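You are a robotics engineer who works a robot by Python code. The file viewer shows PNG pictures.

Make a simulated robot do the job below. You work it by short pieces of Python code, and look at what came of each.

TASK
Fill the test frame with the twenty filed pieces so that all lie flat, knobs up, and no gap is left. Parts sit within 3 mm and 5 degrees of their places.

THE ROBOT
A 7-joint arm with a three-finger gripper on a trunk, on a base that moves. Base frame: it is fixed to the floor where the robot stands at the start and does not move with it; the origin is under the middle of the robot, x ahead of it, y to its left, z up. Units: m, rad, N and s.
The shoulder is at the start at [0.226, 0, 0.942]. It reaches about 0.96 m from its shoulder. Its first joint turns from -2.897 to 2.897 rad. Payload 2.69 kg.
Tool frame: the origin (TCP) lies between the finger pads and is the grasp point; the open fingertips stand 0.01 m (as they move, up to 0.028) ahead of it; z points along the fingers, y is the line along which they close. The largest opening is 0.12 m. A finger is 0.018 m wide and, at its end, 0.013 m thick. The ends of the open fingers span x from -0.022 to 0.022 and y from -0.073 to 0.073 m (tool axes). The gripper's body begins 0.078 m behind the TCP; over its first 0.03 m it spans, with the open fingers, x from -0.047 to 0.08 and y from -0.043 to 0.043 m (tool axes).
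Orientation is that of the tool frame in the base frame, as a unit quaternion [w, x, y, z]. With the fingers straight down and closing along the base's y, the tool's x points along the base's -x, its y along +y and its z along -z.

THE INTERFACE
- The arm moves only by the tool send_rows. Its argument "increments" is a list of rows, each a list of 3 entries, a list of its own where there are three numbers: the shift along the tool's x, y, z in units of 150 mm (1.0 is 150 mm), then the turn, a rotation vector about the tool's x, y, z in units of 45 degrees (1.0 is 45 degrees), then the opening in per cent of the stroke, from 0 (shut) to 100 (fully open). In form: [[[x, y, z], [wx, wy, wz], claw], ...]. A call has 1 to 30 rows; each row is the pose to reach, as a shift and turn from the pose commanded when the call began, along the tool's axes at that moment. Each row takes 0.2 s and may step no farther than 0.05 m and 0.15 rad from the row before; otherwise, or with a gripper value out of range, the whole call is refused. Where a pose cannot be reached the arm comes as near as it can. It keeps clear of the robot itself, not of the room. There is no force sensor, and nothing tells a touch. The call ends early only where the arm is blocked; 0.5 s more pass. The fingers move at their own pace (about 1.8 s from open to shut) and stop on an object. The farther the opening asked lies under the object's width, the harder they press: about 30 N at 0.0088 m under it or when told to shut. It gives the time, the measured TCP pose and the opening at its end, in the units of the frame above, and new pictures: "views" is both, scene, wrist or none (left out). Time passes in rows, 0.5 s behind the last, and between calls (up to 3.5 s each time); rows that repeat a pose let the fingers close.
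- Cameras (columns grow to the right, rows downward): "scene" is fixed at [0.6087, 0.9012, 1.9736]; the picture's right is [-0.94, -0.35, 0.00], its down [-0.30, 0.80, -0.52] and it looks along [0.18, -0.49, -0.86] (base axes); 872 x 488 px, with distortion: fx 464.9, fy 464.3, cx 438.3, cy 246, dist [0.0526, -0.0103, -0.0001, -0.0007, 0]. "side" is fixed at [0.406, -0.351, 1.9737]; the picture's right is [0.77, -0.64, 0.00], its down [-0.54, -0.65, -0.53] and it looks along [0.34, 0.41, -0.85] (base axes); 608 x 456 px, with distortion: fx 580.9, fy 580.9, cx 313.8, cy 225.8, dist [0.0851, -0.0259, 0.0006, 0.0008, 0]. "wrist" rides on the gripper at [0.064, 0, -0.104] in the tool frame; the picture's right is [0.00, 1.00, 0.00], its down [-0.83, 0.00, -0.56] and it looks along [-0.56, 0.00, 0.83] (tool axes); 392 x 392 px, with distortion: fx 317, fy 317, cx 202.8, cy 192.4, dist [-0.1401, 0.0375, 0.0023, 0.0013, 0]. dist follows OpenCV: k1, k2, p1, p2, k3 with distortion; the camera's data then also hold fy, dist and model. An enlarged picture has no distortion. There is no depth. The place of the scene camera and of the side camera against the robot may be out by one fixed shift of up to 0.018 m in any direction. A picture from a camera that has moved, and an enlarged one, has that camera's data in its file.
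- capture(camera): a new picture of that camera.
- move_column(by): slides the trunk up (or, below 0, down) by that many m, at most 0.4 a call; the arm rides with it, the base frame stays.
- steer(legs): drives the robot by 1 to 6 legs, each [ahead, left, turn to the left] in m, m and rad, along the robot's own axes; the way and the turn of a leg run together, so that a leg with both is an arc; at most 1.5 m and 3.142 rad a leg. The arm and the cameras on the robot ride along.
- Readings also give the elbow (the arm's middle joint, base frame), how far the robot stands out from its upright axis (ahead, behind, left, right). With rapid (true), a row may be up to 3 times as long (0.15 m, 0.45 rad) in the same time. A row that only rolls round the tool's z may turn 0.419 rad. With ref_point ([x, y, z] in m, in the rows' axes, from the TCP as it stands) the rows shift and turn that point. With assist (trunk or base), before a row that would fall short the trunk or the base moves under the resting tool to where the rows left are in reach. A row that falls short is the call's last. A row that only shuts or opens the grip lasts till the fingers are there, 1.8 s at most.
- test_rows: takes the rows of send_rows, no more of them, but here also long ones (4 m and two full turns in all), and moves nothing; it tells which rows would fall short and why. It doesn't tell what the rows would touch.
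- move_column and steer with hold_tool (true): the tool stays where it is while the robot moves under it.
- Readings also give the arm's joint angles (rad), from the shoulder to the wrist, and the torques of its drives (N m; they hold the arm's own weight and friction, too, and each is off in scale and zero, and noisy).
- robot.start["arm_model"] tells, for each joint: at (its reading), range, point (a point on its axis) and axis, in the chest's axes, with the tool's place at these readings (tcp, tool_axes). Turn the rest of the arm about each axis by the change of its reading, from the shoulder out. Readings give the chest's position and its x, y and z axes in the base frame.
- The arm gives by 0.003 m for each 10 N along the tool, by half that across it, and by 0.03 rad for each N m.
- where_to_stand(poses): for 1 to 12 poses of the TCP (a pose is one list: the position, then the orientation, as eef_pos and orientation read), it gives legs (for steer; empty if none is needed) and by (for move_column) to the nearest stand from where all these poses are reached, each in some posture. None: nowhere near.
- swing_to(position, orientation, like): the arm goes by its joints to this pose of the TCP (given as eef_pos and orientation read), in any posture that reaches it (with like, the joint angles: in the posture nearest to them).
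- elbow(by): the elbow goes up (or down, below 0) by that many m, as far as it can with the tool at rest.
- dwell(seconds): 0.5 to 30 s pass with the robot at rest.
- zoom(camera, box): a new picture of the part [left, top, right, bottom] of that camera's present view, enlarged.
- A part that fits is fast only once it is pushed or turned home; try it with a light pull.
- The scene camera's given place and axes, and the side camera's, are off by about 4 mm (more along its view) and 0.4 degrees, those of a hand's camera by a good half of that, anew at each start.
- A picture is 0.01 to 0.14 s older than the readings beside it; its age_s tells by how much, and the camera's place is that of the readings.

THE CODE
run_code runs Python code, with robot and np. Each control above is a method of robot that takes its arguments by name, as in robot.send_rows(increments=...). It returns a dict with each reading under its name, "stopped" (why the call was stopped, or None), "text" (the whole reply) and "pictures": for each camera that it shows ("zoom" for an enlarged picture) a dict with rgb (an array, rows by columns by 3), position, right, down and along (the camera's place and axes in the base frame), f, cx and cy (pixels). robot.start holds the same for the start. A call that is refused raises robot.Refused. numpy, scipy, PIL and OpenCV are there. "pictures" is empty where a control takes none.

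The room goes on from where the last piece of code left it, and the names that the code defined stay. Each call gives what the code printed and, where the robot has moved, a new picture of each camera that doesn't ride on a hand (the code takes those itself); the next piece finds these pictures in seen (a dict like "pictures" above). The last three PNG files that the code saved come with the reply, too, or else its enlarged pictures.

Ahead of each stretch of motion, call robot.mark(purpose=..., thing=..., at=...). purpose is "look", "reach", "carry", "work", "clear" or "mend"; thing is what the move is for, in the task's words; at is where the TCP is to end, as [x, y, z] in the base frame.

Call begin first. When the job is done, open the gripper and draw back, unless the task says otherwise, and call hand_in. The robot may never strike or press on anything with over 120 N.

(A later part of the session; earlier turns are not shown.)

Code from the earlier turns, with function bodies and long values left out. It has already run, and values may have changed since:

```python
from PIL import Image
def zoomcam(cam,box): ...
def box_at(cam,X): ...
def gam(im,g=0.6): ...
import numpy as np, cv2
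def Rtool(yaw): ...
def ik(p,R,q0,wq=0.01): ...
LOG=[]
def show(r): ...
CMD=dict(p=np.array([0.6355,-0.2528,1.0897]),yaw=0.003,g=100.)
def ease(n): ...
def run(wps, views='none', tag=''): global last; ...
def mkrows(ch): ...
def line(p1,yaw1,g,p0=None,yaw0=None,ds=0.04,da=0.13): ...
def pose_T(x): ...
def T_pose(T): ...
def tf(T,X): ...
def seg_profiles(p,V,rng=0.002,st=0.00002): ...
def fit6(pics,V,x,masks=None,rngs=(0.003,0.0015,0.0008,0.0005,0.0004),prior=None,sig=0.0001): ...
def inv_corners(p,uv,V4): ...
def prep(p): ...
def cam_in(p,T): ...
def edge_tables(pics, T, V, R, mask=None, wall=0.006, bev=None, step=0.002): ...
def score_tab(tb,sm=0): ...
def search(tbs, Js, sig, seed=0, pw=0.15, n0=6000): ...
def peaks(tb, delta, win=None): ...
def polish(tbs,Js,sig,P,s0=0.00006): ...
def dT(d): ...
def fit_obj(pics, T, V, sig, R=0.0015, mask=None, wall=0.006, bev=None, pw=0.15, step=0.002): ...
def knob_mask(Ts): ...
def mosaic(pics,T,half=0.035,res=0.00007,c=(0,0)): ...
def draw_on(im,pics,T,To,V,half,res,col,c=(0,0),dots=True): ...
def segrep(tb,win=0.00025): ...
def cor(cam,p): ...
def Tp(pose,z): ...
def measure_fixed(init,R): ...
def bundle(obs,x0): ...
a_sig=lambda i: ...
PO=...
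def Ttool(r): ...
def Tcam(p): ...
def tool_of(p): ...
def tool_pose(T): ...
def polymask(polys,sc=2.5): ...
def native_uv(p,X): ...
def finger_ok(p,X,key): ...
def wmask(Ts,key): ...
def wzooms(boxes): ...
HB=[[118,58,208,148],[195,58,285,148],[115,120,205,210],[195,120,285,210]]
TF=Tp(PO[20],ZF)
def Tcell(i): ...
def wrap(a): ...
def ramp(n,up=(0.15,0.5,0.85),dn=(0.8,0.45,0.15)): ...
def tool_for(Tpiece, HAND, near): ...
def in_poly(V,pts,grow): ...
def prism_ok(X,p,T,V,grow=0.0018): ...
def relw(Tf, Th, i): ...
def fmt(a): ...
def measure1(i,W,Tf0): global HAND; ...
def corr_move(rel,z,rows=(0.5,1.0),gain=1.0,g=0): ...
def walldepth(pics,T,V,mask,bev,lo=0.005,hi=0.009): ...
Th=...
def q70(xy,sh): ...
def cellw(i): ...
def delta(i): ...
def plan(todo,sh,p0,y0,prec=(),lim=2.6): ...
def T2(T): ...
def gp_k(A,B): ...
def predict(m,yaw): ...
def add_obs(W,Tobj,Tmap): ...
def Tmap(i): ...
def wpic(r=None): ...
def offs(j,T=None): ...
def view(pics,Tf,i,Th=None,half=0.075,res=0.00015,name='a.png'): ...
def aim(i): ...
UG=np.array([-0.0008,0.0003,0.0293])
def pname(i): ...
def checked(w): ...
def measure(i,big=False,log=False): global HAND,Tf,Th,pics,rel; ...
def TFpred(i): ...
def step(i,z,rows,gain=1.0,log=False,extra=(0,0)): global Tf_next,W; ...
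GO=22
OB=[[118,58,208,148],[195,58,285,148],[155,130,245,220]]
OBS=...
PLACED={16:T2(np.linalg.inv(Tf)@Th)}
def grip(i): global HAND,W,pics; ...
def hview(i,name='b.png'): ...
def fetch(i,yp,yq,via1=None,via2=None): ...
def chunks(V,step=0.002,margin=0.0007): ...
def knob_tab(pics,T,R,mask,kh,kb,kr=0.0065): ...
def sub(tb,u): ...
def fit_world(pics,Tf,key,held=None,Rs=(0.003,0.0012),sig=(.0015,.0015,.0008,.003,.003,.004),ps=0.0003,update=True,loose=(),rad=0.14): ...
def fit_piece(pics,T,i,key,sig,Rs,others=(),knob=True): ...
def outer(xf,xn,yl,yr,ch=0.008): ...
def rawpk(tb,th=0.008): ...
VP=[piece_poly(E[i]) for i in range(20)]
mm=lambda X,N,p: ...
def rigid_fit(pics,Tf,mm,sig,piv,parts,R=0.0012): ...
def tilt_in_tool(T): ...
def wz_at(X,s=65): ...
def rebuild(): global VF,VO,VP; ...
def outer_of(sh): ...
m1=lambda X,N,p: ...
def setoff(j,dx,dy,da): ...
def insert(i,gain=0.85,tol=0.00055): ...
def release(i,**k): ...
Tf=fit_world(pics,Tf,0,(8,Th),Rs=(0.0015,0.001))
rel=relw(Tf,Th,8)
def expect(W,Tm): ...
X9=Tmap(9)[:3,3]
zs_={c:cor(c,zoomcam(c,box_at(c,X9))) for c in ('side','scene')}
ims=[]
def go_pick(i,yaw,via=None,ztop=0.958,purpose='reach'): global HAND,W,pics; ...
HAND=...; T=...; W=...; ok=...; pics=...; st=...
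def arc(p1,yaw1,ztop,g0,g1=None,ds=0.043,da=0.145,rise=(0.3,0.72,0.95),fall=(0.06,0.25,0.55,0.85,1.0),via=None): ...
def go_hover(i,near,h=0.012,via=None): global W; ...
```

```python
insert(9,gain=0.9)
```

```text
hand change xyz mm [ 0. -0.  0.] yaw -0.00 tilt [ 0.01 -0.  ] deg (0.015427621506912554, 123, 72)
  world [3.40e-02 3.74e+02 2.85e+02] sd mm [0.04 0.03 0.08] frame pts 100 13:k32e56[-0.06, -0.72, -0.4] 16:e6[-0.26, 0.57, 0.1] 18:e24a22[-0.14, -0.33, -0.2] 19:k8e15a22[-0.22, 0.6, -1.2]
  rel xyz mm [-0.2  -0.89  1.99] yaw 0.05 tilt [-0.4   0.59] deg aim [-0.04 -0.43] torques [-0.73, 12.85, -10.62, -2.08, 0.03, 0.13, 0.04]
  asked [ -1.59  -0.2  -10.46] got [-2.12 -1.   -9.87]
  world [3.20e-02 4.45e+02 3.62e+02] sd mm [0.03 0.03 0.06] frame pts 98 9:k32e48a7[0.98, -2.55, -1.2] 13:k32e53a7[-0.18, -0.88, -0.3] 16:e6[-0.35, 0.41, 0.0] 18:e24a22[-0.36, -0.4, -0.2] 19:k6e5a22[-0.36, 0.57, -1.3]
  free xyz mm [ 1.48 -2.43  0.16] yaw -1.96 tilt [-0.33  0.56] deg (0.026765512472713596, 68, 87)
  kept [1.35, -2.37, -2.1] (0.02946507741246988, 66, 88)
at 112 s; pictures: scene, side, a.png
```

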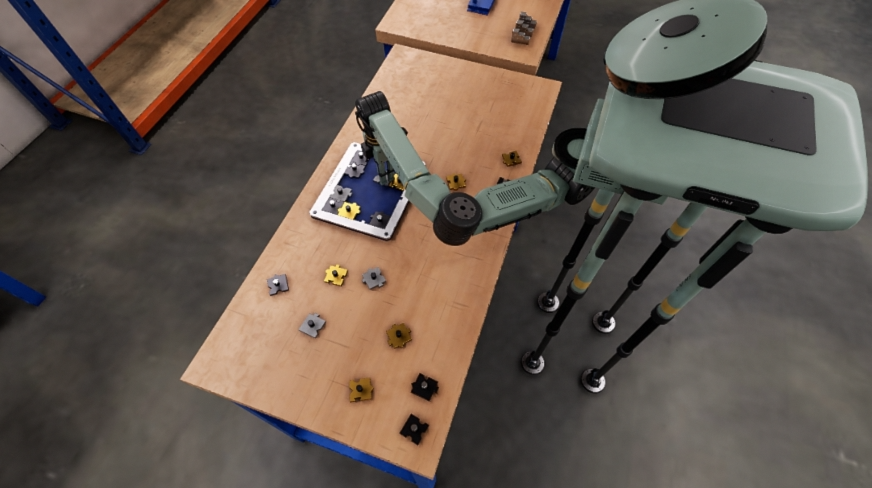

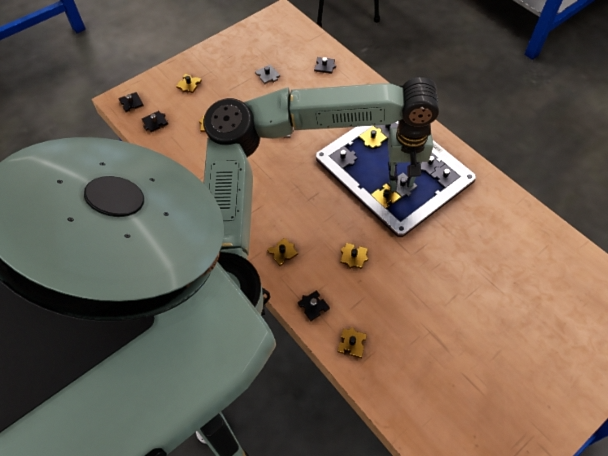

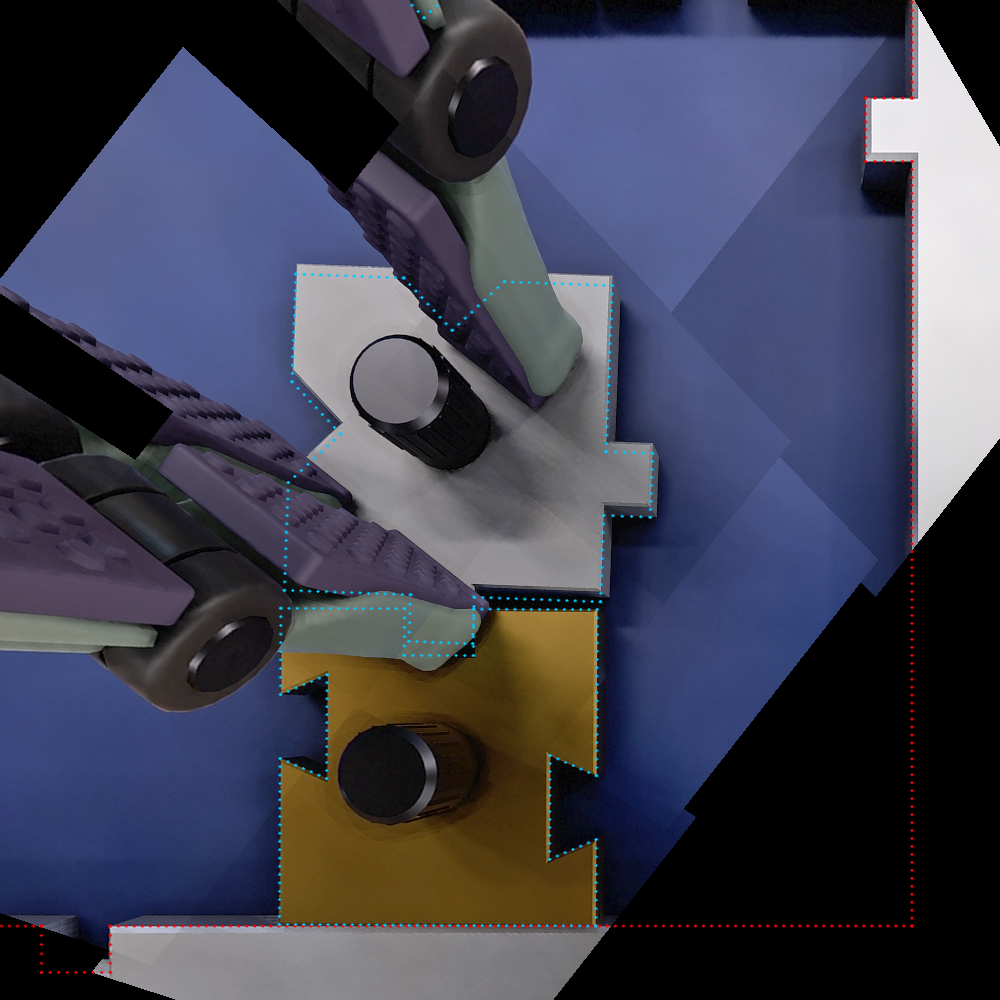

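```python
T9,Cv,st=fit_piece(pics,Tf@PLACED[9],9,GO,[.002,.002,.0005,.003,.003,.03],(0.004,0.0015,0.0008),others=[Tf@PLACED[13]])
print(fmt(relw(Tf,T9,9)),st,'in tool',((np.linalg.inv(tool_of(W))@T9)[:3,3]*1e3).round(2))
PLACED[9]=T2(np.linalg.inv(Tf)@T9);Tf=fit_world(pics,Tf,GO,None,Rs=(0.0015,0.001),loose=(9,))
for tag,c,r in LOG[-10:]: print(tag.ljust(8),((np.array(r['eef_pos'])-c['p'])*1e3).round(1),r['grip_width'],r['joint torques'])
z=cor('side',zoomcam('side',box_at('side',cellw(9))));z2=wzooms([[140,110,205,175],[215,85,280,150]])
Image.fromarray(np.hstack([gam(z['rgb'][:392],0.7)]+[gam(p['rgb'],0.7) for p in z2])).save('b.png');view(pics,Tf,9)
```

```text
xyz mm [ 2.88 -2.43 -0.  ] yaw -2.11 tilt [-0.04  0.05] deg (0.019735390397371447, 148, 88) in tool [-2.54 -3.41 28.96]
  world [2.70e-02 5.45e+02 3.63e+02] sd mm [0.03 0.03 0.05] frame pts 98 9:k32e48a8[2.89, -2.43, -2.1] 13:k32e53a7[-0.17, -0.9, -0.3] 16:e6[-0.36, 0.47, 0.0] 18:e24a22[-0.37, -0.4, -0.2] 19:k6e5a22[-0.36, 0.57, -1.3]
open8    [ 1.4  1.6 -1.7] 0.0267 [-0.49, 16.09, -9.05, -0.96, 0.13, 0.03, -0.04]
reach9   [ 0.   0.  -0.3] 0.0267 [0.31, 10.29, -8.32, -1.49, 0.02, 0.0, -0.11]
close9   [ 0.4  0.4 -2.1] 0.0111 [-0.35, 9.87, -8.54, -1.32, 0.12, 0.06, -0.05]
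hover9   [ 0.8 -0.4 -0.4] 0.0 [-0.03, 12.74, -10.18, -2.68, 0.13, -0.04, -0.07]
reach9   [-0.5  0.8 -0.2] 0.026 [-1.3, 9.26, -7.18, -0.85, 0.26, -0.01, 0.03]
close9   [-0.2  0.6 -0.5] 0.0115 [-0.14, 9.62, -8.18, -1.25, 0.01, 0.01, -0.02]
lift9    [-0.2 -0.1 -0.9] 0.0115 [-0.33, 10.1, -8.84, -1.38, 0.04, 0.02, -0.09]
hover9   [ 0.5  0.9 -1.7] 0.0115 [0.57, 12.97, -10.76, -1.91, -0.05, 0.11, -0.05]
step9    [ 0.1  0.8 -1.8] 0.0115 [-0.73, 12.85, -10.62, -2.08, 0.03, 0.13, 0.04]
open9    [-0.2  0.4  0.2] 0.0263 [0.24, 11.51, -9.36, -1.38, 0.07, -0.12, -0.07]
at 112 s; pictures: b.png, a.png
```

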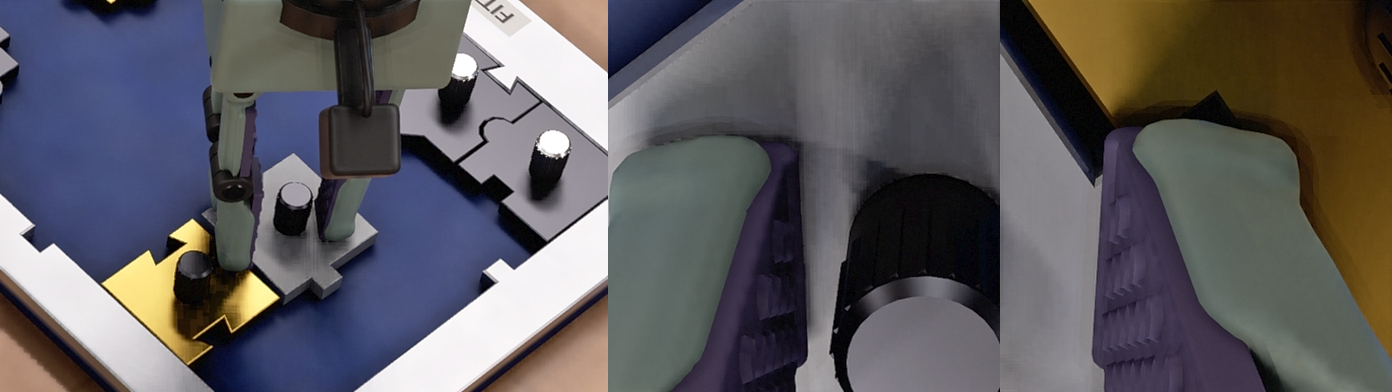

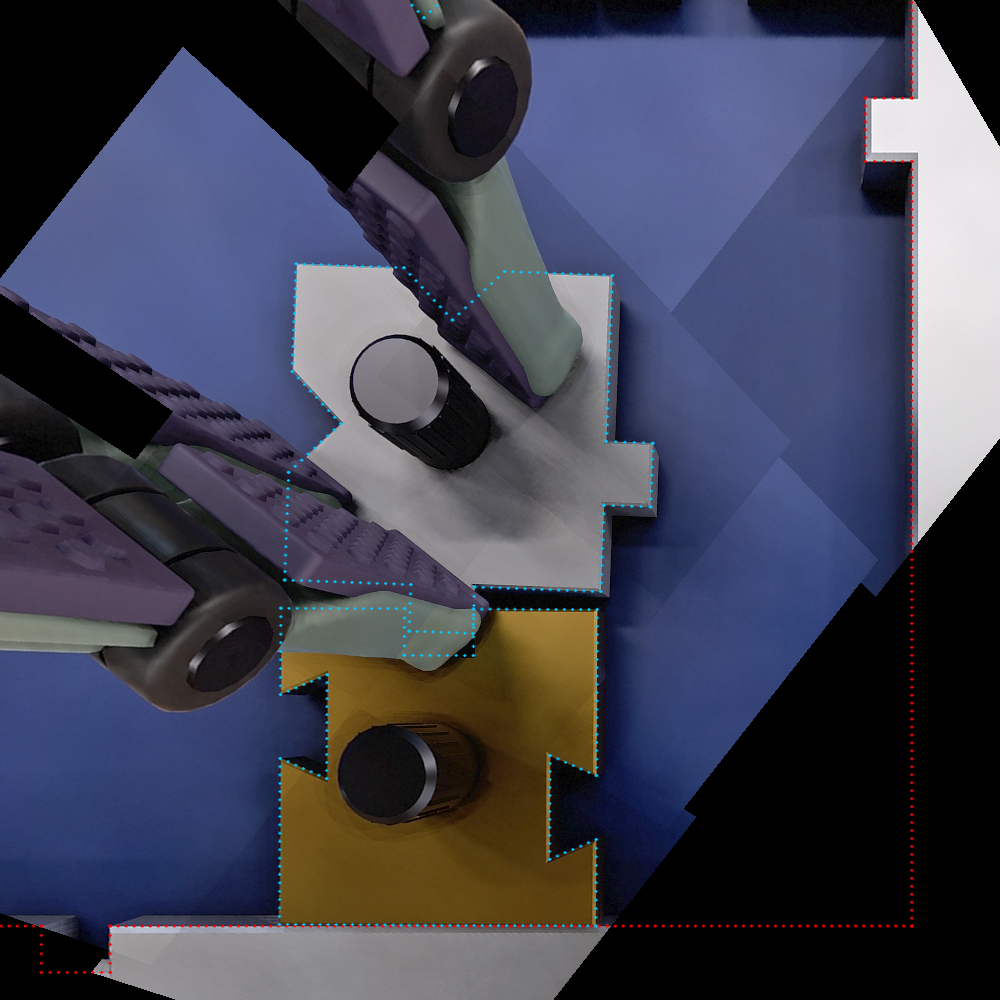

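```python
UG[:]=[-0.0018,0.0005,0.0313]
OBS[:]=[o for n,o in enumerate(OBS) if not (abs(o[0][0]-0.733)<0.001)]
U=np.linalg.inv(tool_of(W))@T9;Tcf=np.linalg.inv(tool_of(W))@Tf
y=CMD['yaw'];p0=CMD['p'].copy();d=Rtool(y)@((U[:3,3]-UG)*[1,1,0])+[0,0,0.0035]
robot.mark(purpose='mend',thing=pname(9),at=(p0+d).round(4).tolist())
r=run([(p0+[0,0,0.0035],y,GO),(p0+d,y,GO),(p0+d,y,0)],views='wrist',tag='regrip9');W=wpic(r);show(r)
del PLACED[9]
U[:3,3]=UG;pics=wzooms(HB)
T,Cv,st=fit_piece(pics,tool_of(W)@U,9,0,[.0006,.0006,.001,.004,.004,.03],(0.003,0.0012,0.0008));HAND=np.linalg.inv(tool_of(W))@T;print(HAND[:3,3]*1e3,st)
Tf_next=T@np.linalg.inv(np.linalg.inv(Tf)@T9)
measure(9);view(pics,Tf,9,Th)
```

```text
{'time_s': 113.1, 'eef_pos': [1.0681, 0.1176, 0.9263], 'orientation': [-0.002, -0.437, 0.899, 0.0], 'grip_width': 0.0117, 'joint angles': [-0.984, 1.778, 1.424, 1.672, 1.344, 1.695, 1.522], 'elbow': [0.7761, 0.3242, 1.1097], 'robot x, y, heading': [0.3311, 0.0525, 0.001], 'chest position': [0.455, 0.0506, 1.0316], 'stands out': [0.792, 0.306, 0.343, 0.306], 'stopped': None}
[-1.66900935  0.44430443 31.40409008] (0.01604022272406794, 119, 73)
  hand change xyz mm [0.   0.   0.01] yaw 0.00 tilt [-0.    0.01] deg (0.015228437878910268, 118, 73)
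  world [3.00e-02 4.73e+02 3.28e+02] sd mm [0.03 0.03 0.06] frame pts 102 13:k32e80[-0.15, -0.91, -0.3] 16:e7[-0.35, 0.47, 0.1] 18:k9e28a22[-0.35, -0.22, -0.2] 19:k15e11a22[-0.33, 0.51, -1.3]
  rel xyz mm [ 3.21 -2.37  0.07] yaw -3.24 tilt [-0.13  0.11] deg aim [-0.09 -0.55] torques [-1.0, 12.51, -10.67, -1.88, 0.16, 0.07, -0.1]
at 113 s; pictures: scene, side, a.png
```

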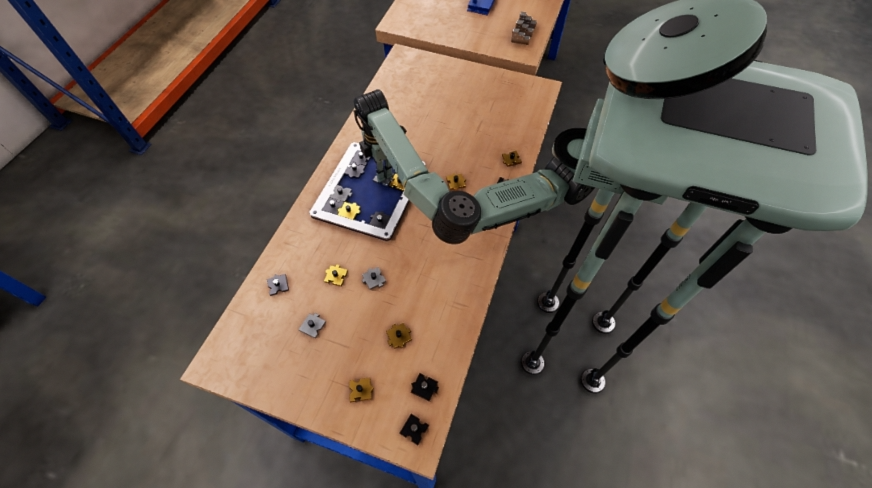

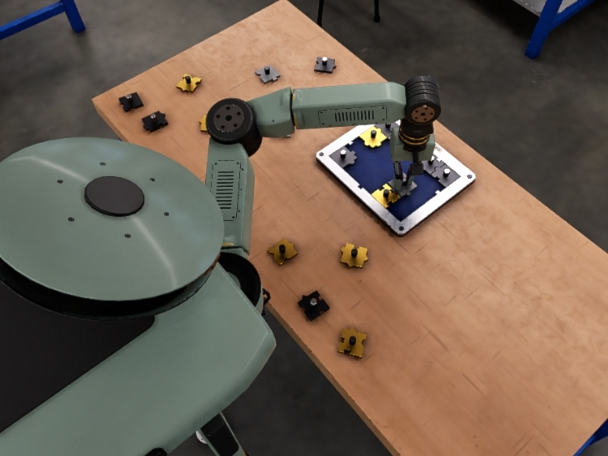

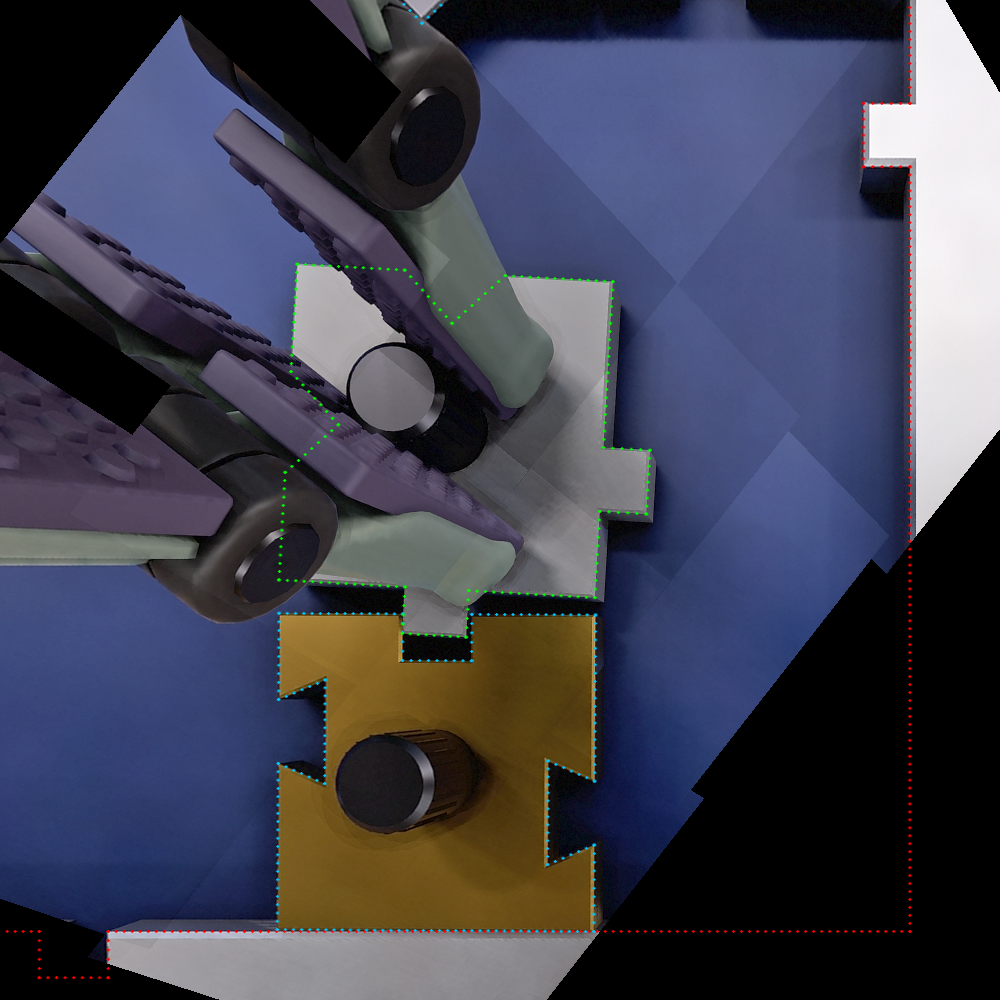

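```python
step(9,0.0008,(1.0,1.0),gain=1.0,extra=(0.00015,0.00085));view(pics,Tf,9,Th)
```

```text
hand change xyz mm [-0.06 -0.24  0.02] yaw 0.75 tilt [-0.01 -0.03] deg (0.014961985682464648, 121, 73)
  world [3.30e-02 4.39e+02 3.19e+02] sd mm [0.03 0.03 0.05] frame pts 95 13:k32e75[-0.16, -0.2, 0.7] 16:e8[-0.38, 0.59, -0.0] 18:e25a22[-0.24, -0.34, -0.3] 19:k22e18a22[-0.09, 0.58, -1.2]
  rel xyz mm [0.54 0.73 0.09] yaw 0.52 tilt [-0.07 -0.1 ] deg aim [-0.09 -0.12] torques [-0.69, 12.54, -10.11, -2.02, 0.03, 0.22, 0.07]
  asked [-3.17  2.65  0.73] got [-2.67  3.1   0.02]
at 114 s; pictures: scene, side, a.png
```

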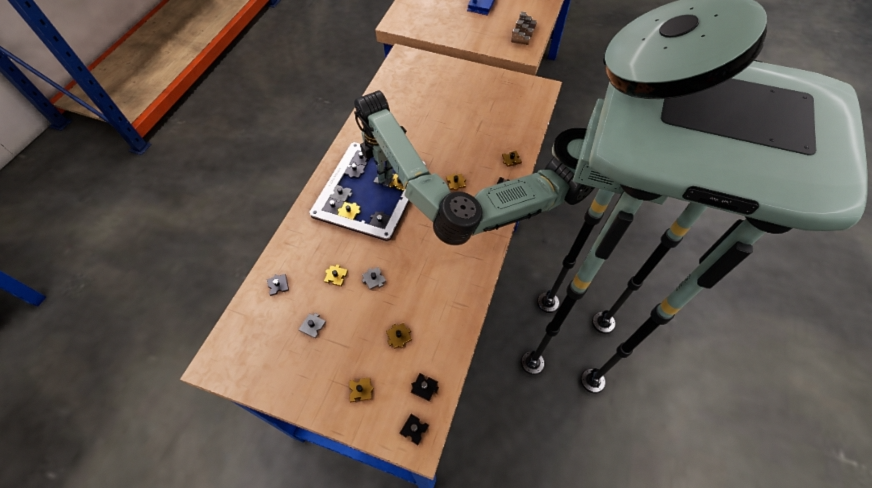

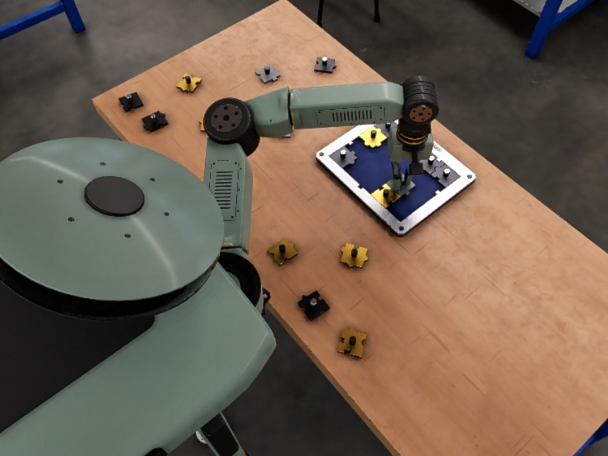

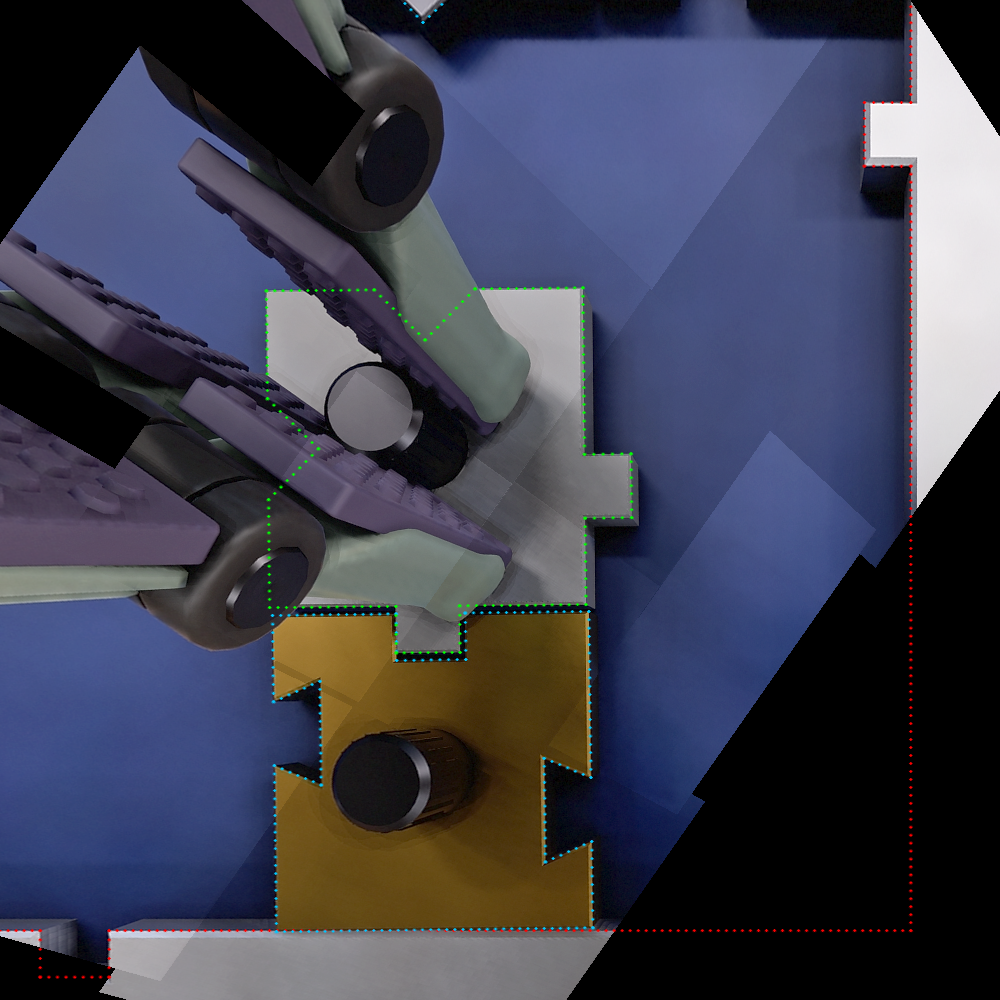

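```python
step(9,0.0003,(1.0,1.0),gain=0.95)
if np.abs(rel[:2]).max()<0.00055:
    release(9,gain=0);view(pics,Tf,9)
else: view(pics,Tf,9,Th)
```

```text
hand change xyz mm [ 0.01 -0.    0.01] yaw 0.06 tilt [-0.01 -0.03] deg (0.015556412617889412, 121, 73)
  world [3.10e-02 4.32e+02 3.01e+02] sd mm [0.03 0.03 0.05] frame pts 97 13:k32e55[-0.17, -0.13, 0.6] 16:e9[-0.34, 0.5, -0.0] 18:e25a22[-0.36, -0.4, -0.3] 19:k21e18a22[-0.33, 0.51, -1.3]
  rel xyz mm [-0.36  0.48  0.4 ] yaw 0.07 tilt [-0.11  0.09] deg aim [-0.1  -0.08] torques [-0.42, 12.74, -11.12, -2.04, -0.01, 0.05, 0.0]
  asked [-0.6  -0.82  0.21] got [-0.9  -0.25  0.31]
  world [2.80e-02 5.60e+02 3.74e+02] sd mm [0.03 0.03 0.05] frame pts 98 9:k32e44a7[-0.31, 0.5, 0.1] 13:k32e53a7[-0.17, -0.16, 0.7] 16:e7[-0.39, 0.47, -0.0] 18:e25a22[-0.37, -0.39, -0.3] 19:k19e6a22[-0.34, 0.51, -1.3]
  free xyz mm [-0.31  0.48  0.02] yaw 0.06 tilt [-0.08 -0.03] deg (0.021154200158436057, 137, 83)
  kept [-0.31, 0.49, 0.1] (0.021351239200672927, 137, 83)
at 115 s; pictures: scene, side, a.png
```

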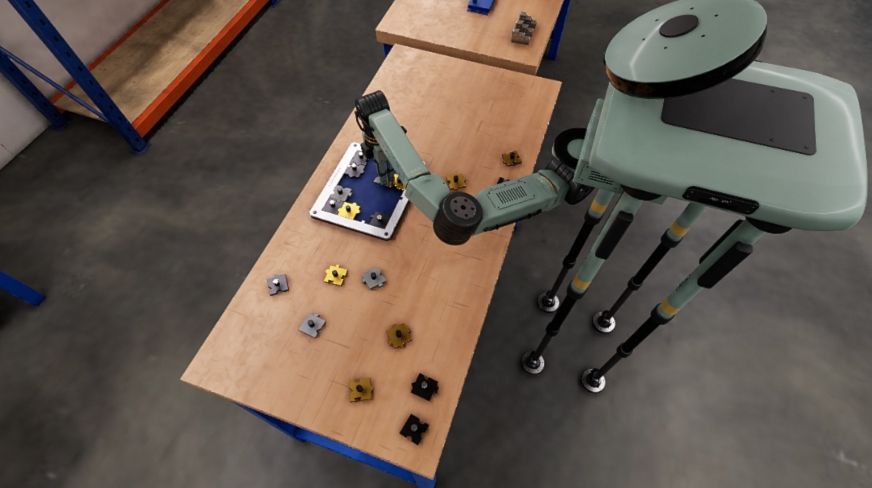

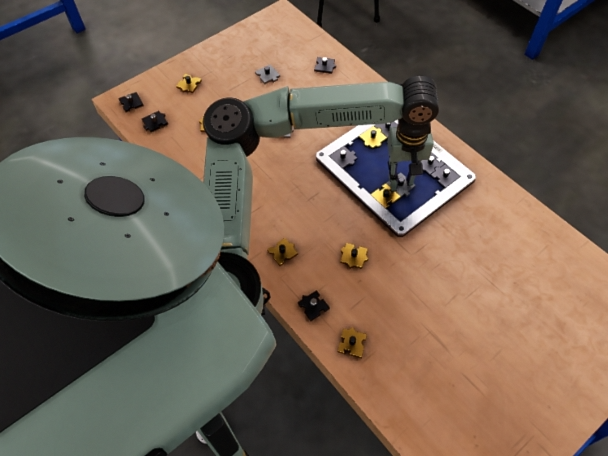

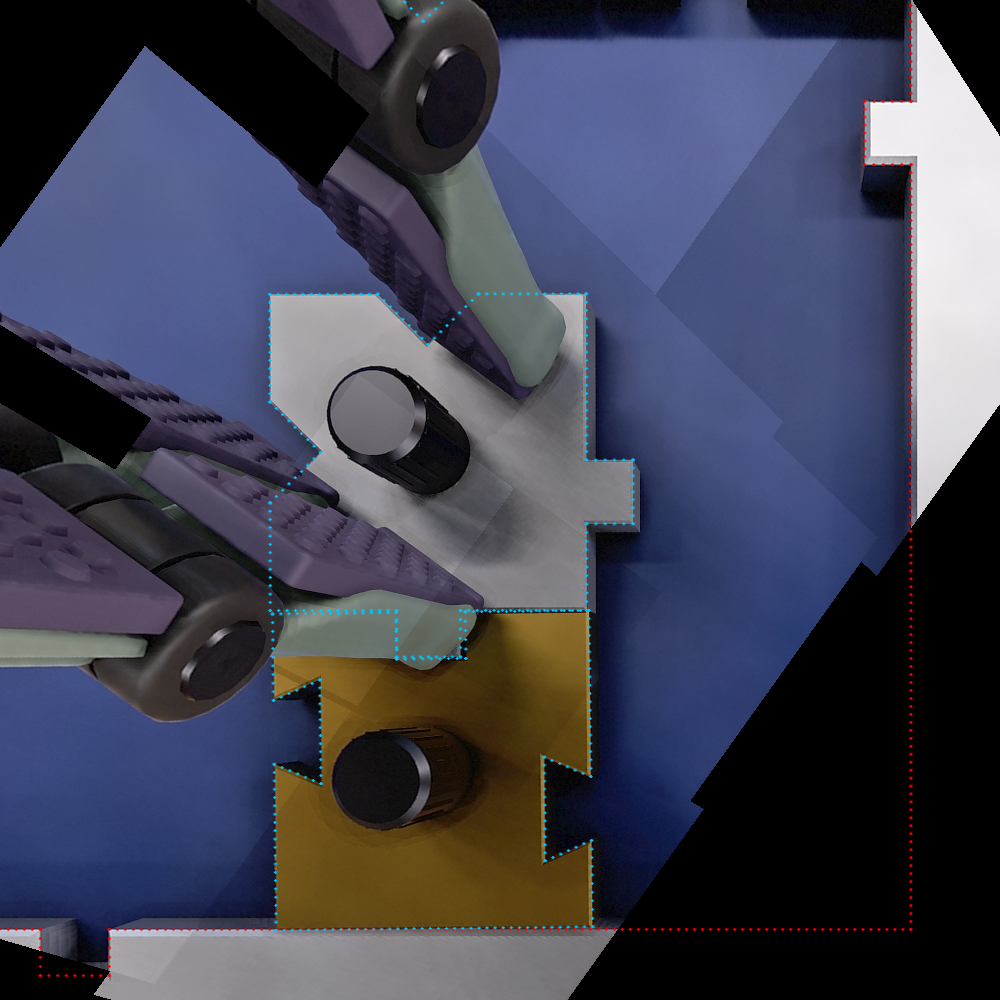

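```python
setoff(16,-0.37,0.38,0)
def Tchest(r):
    ax=np.array(r['chest axes']);return pose_T([r['chest position'][0],r['chest position'][1],0,np.arctan2(ax[0][1]-ax[1][0],ax[0][0]+ax[1][1]),0,0])
robot.mark(purpose='clear',thing=pname(9),at=(CMD['p']+[0,0,0.04]).round(4).tolist())
p=CMD['p'].copy();r=run([(np.r_[p[:2],z],CMD['yaw'],GO) for z in (0.939,0.958,0.968)],tag='up');r0=r
print([l[2]['chest axes'][0] for l in LOG[-6:]],[l[2]['chest position'] for l in LOG[-6:]])
robot.mark(purpose='reach',thing=pname(6),at=[1.076,0.453,0.968])
r=robot.steer(legs=[[0.011,0.334,0.0]]);last=r;print(r['text'])
D=Tchest(r)@np.linalg.inv(Tchest(r0));print(T_pose(D))
pA=tf(D,CMD['p']);print('by chest',pA,CMD['yaw']+T_pose(D)[3],'read',r['eef_pos'],tool_pose(Ttool(r))[3])
CMD['p']=pA;CMD['yaw']+=T_pose(D)[3];STAND=1
W=wpic();Image.fromarray(gam(W['rgb'],0.7)).resize((784,784),Image.BICUBIC).save('w.png')
```

```text
[[1.0, 0.003, 0.0003], [1.0, 0.0029, 0.0], [1.0, 0.0029, -0.0001], [1.0, 0.003, -0.0001], [1.0, 0.003, 0.0], [1.0, 0.003, 0.0]] [[0.4548, 0.0506, 1.0317], [0.455, 0.0506, 1.0316], [0.455, 0.0506, 1.0316], [0.4551, 0.0506, 1.0315], [0.455, 0.0506, 1.0316], [0.455, 0.0506, 1.0316]]
time_s: 119.2
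eef_pos: [1.072, 0.4663, 0.9661]
orientation: [-0.002, -0.461, 0.888, -0.001]
grip_width: 0.026
joint angles: [-0.988, 1.831, 1.374, 1.639, 1.29, 1.744, 1.494]
joint torques: [0.19, 13.23, -10.05, -1.99, 0.06, 0.03, -0.13]
elbow: [0.778, 0.6651, 1.1317]
trunk travel left (down, up): [-0.608, 0.005]
robot x, y, heading: [0.3394, 0.3897, 0.013]
stands out: [0.788, 0.306, 0.341, 0.306]
chest position: [0.4621, 0.3905, 1.0318]
chest axes: [[0.9999, 0.0135, -0.0002], [-0.0135, 0.9999, -0.0005], [0.0002, 0.0005, 1.0]]
[0.0076564  0.33512513 0.         0.01050054 0.         0.        ]
by chest [1.07066148 0.46495501 0.968     ] 0.9584220495841534 read [1.072, 0.4663, 0.9661] 0.957690731885483
at 119 s; pictures: scene, side, w.png
```

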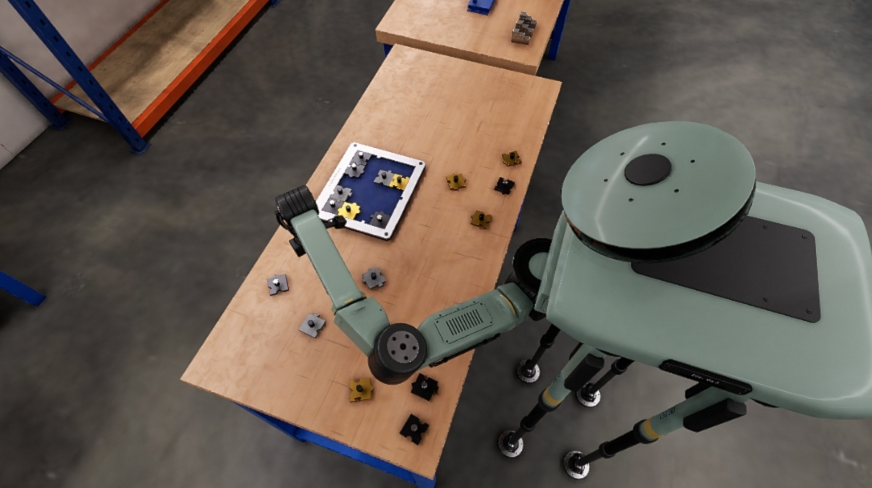

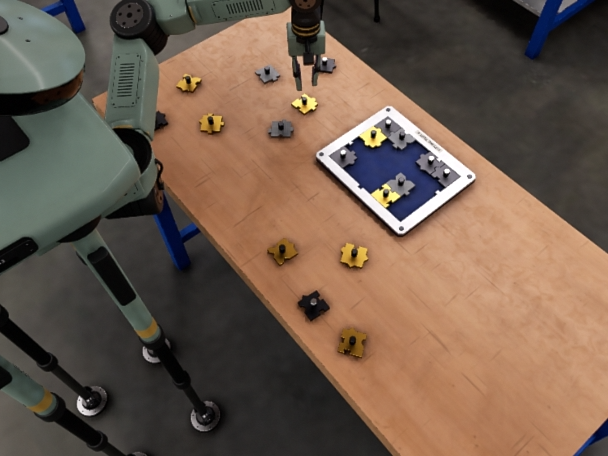

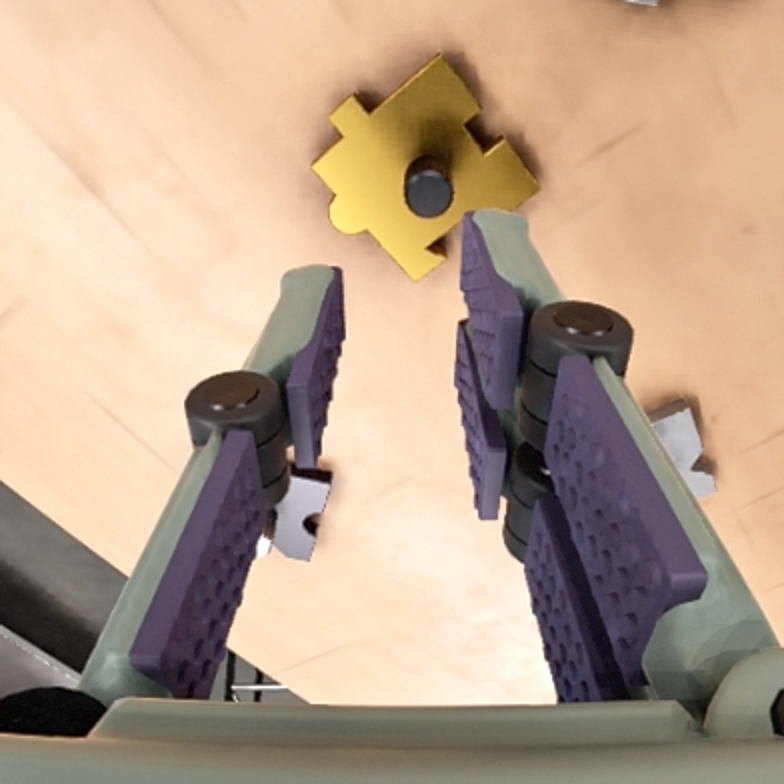

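```python
pics=wzooms([[150,18,235,103],[195,25,280,110],[150,65,235,150]])
T,Cv,st=fit_piece(pics,expect(W,Tmap(6)),6,GO,[.003,.003,.001,.003,.003,.015],(0.005,0.0015,0.0008));print(st);add_obs(W,T,Tmap(6))
SHB=np.array([0.562,0.392]);todo=[5,14,3,2,12,10,11,1,0,7,4]
y6=np.degrees(CMD['yaw'])+np.degrees(delta(6))
PLAN,c=plan(todo,SHB,cellw(6),np.radians(y6),prec=[(5,3),(5,2),(12,10),(14,10),(7,11),(3,11),(10,11),(7,0),(2,11),(14,3),(4,1)],lim=2.55)
print(y6,c,[(i,round(np.degrees(a)),round(np.degrees(b))) for i,a,b in PLAN])
def go_pick(i,yaw,via=None,ztop=0.960,purpose='reach',direct=False):
    global HAND,W,pics
    e,ey=predict(PO[i],yaw);p1=Tmap(i)[:3,3]+e-Rtool(yaw)@UG
    if direct: w=[(CMD['p']+(p1-CMD['p'])*[a,a,b],yaw,GO) for a,b in ((0.45,0.1),(0.85,0.32),(1,0.62),(1,0.88),(1,1))]
    else: w=arc(p1,yaw,ztop,GO,via=via,rise=(0.35,0.8,1.0),fall=(0.05,0.2,0.55,0.88,1.0))
    checked(w)
    robot.mark(purpose=purpose,thing=pname(i),at=p1.round(4).tolist())
    r=run(w,views='wrist',tag='reach%d'%i);W=wpic(r);show(r)
    pics=wzooms(OB);T,Cv,st=fit_piece(pics,expect(W,Tmap(i)),i,GO,[.002,.002,.001,.004,.004,.015],(0.004,0.0015,0.0008))
    add_obs(W,T,Tmap(i));U=np.linalg.inv(tool_of(W))@T;print('  knob off middle',((U[:3,3]-UG)*1e3).round(2),st)
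    HAND=U;d=U[:3,3]-UG
    return abs(d[0])<0.004 and abs(d[1])<0.004 and abs(d[2])<0.003 and st[0]<0.05 and st[1]>30
def grip(i):
    global HAND,W,pics
    d=HAND[:3,3]-UG;U=HAND.copy();y=CMD['yaw']
    if np.abs(d[:2]).max()>0.0013 or not 0.0298<HAND[2,3]<0.033:
        p=CMD['p']+Rtool(y)@d;w=[(p,y,GO),(p,y,0)];U[2,3]=UG[2];sz=0.0008
    else: w=[(CMD['p'],y,0)];sz=0.0003
    r=run(w,views='wrist',tag='close%d'%i);W=wpic(r)
    U[:2,3]=UG[:2];pics=wzooms(HB)
    T,Cv,st=fit_piece(pics,tool_of(W)@U,i,0,[.0006,.0006,sz,.004,.004,.03],(0.003,0.0012,0.0008))
    H=np.linalg.inv(tool_of(W))@T;print('  grip',r['grip_width'],'in hand',(H[:3,3]*1e3).round(2),'turned',fmt(T_pose(np.linalg.inv(HAND)@H)),st)
    HAND=H
    return 0.010<r['grip_width']<0.0135 and st[0]<0.05 and st[1]>30 and H[2,3]>0.0293
def fetch(i,yp,yq,via1=None,via2=None,direct=False):
    if not go_pick(i,np.radians(yp),via=via1,direct=direct):
        print('CHECK REACH');hview(i);return False
    if not grip(i):
        print('CHECK GRIP');hview(i);return False
    go_hover(i,np.radians(yq),via=via2);view(pics,Tf,i,Th);return True
fetch(6,np.degrees(CMD['yaw']),y6,direct=True)
```

```text
(0.03039126135302399, 175, 128)
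  map error [ 0.13  1.96 -0.33] -0.16 expected [ 1.56  2.56 -0.27] -0.26
140.3308309535534 344.2131406212877 [(5, 130, 270), (4, 270, 96), (14, 96, 240), (3, 239, 102), (7, 97, 228), (1, 229, 54), (12, 55, 240), (0, 241, 72), (10, 69, 252), (2, 250, 222), (11, 218, 186)]
{'time_s': 121.2, 'eef_pos': [1.0602, 0.458, 0.9181], 'orientation': [-0.001, -0.461, 0.888, -0.001], 'grip_width': 0.026, 'joint angles': [-1.014, 1.773, 1.426, 1.745, 1.342, 1.676, 1.44], 'elbow': [0.772, 0.6756, 1.1079], 'robot x, y, heading': [0.3394, 0.3895, 0.013], 'chest position': [0.4617, 0.3906, 1.0313], 'stands out': [0.776, 0.306, 0.351, 0.306], 'stopped': None}
  map error [-1.18  2.56  0.06] -0.13 expected [ 0.16  1.97 -0.33] -0.16
  knob off middle [ 0.28  1.44 -0.4 ] (0.02053567599223639, 136, 81)
  grip 0.0115 in hand [-2.12  0.56 31.87] turned xyz mm [ 1.44 -0.42 -0.97] yaw 0.68 tilt [ 0.03 -0.02] deg (0.01864880586838377, 126, 73)
{'time_s': 126.2, 'eef_pos': [1.1143, 0.0736, 0.9393], 'orientation': [0.002, 0.938, -0.348, 0.0], 'grip_width': 0.0115, 'joint angles': [-0.016, 1.913, 1.709, 1.084, 1.204, 1.613, -0.33], 'elbow': [0.9054, 0.3667, 1.1484], 'robot x, y, heading': [0.3394, 0.3895, 0.013], 'chest position': [0.4618, 0.3905, 1.0313], 'stands out': [0.847, 0.306, 0.306, 0.391], 'stopped': None}
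  hand change xyz mm [-0.04 -0.01  0.01] yaw 0.47 tilt [-0.11  0.12] deg (0.019251613356606797, 120, 73)
  world [2.50e-02 5.58e+02 3.82e+02] sd mm [0.03 0.01 0.07] frame pts 136 8:e24[0.36, -0.25, 0.0] 9:k5e7[-0.43, 0.54, 0.1] 18:k32a21[-0.41, -0.12, -0.2] 19:k32e43a21[-0.3, 0.53, -1.3]
  map error [-4.72  1.16 -0.58] 0.07 expected [-3.68  2.38 -0.23] -0.15
  rel xyz mm [ 1.12  1.18 12.35] yaw 0.25 tilt [-0.23 -0.1 ] deg aim [-0.12 -0.04] torques [-0.26, 16.78, -9.5, -3.25, 0.02, -0.04, -0.1]
at 126 s; pictures: scene, side, a.png
```

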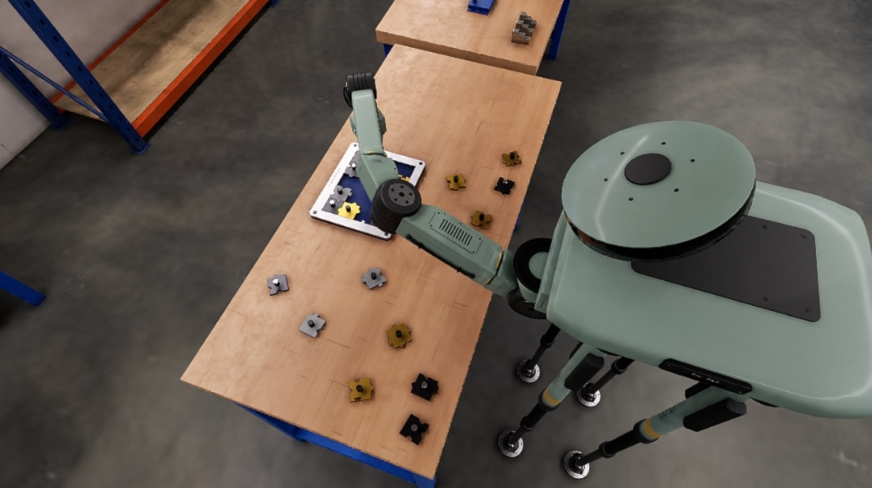

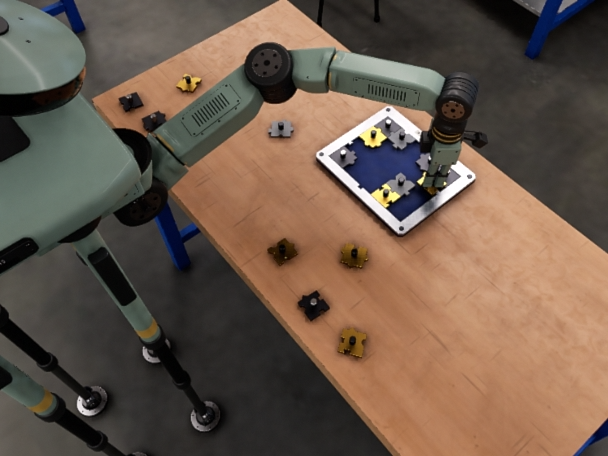

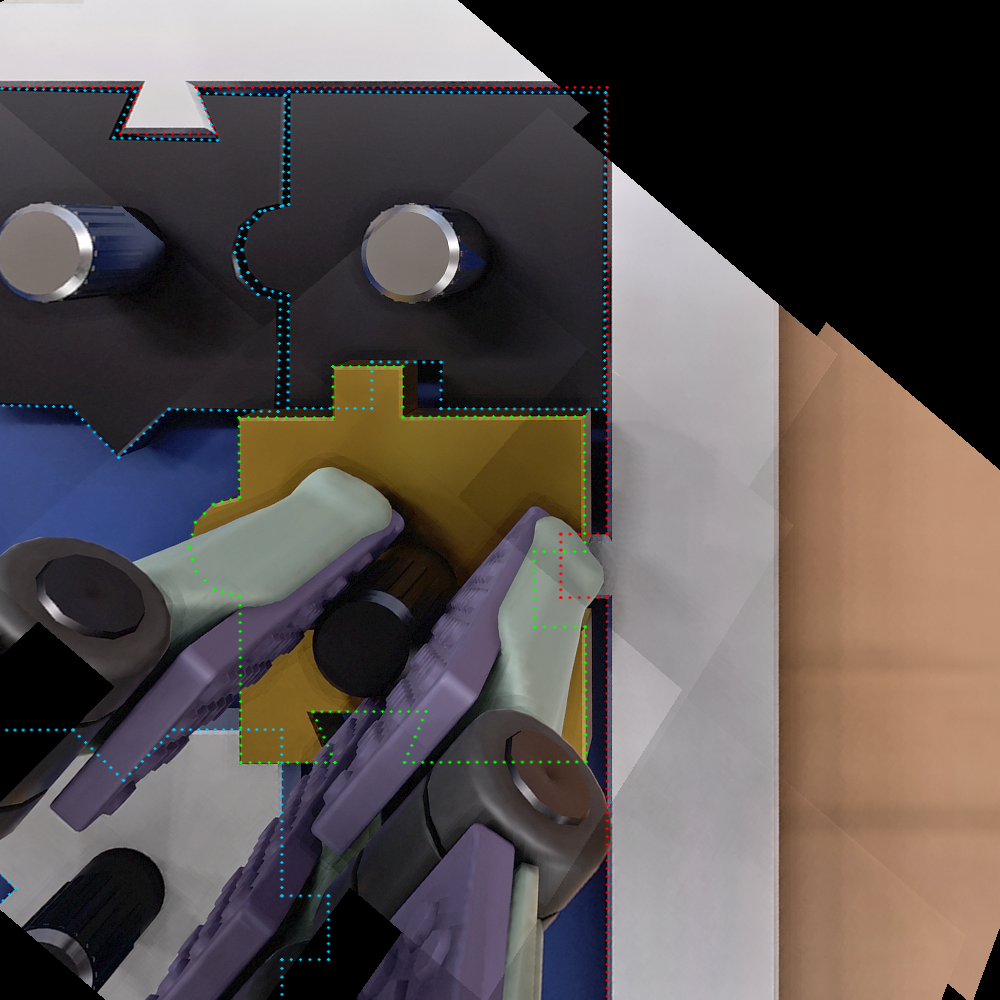

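```python
insert(6,gain=0.85)
```

```text
hand change xyz mm [-0.01  0.    0.04] yaw -0.04 tilt [0.03 0.04] deg (0.02107413818927514, 120, 73)
  world [2.50e-02 5.23e+02 3.32e+02] sd mm [0.03 0.01 0.07] frame pts 103 8:e19[0.34, -0.23, 0.1] 9:e9[-0.38, 0.48, 0.0] 18:k32a22[-0.22, -0.11, -0.3] 19:k32e44a22[-0.29, 0.57, -1.3]
  rel xyz mm [ 0.06 -0.35  1.64] yaw 0.20 tilt [-0.31 -0.05] deg aim [-0.07 -0.03] torques [-0.26, 16.68, -8.91, -2.56, 0.15, -0.01, -0.11]
  asked [ -1.05  -1.04 -10.95] got [ -1.07  -1.53 -10.71]
  world [2.50e-02 6.04e+02 4.17e+02] sd mm [0.03 0.01 0.08] frame pts 74 6:k32e19a23[-0.48, -0.33, 0.2] 8:e18[0.35, -0.3, 0.1] 9:e29[-0.37, 0.49, 0.1] 18:k32a45[-0.18, -0.13, -0.5] 19:k32e42a22[-0.25, 0.53, -1.3]
  free xyz mm [-0.46 -0.32 -0.01] yaw 0.17 tilt [ 0.06 -0.11] deg (0.01768459267038228, 132, 86)
  kept [-0.47, -0.33, 0.2] (0.018240331997475722, 132, 86)
at 128 s; pictures: scene, side, a.png
```

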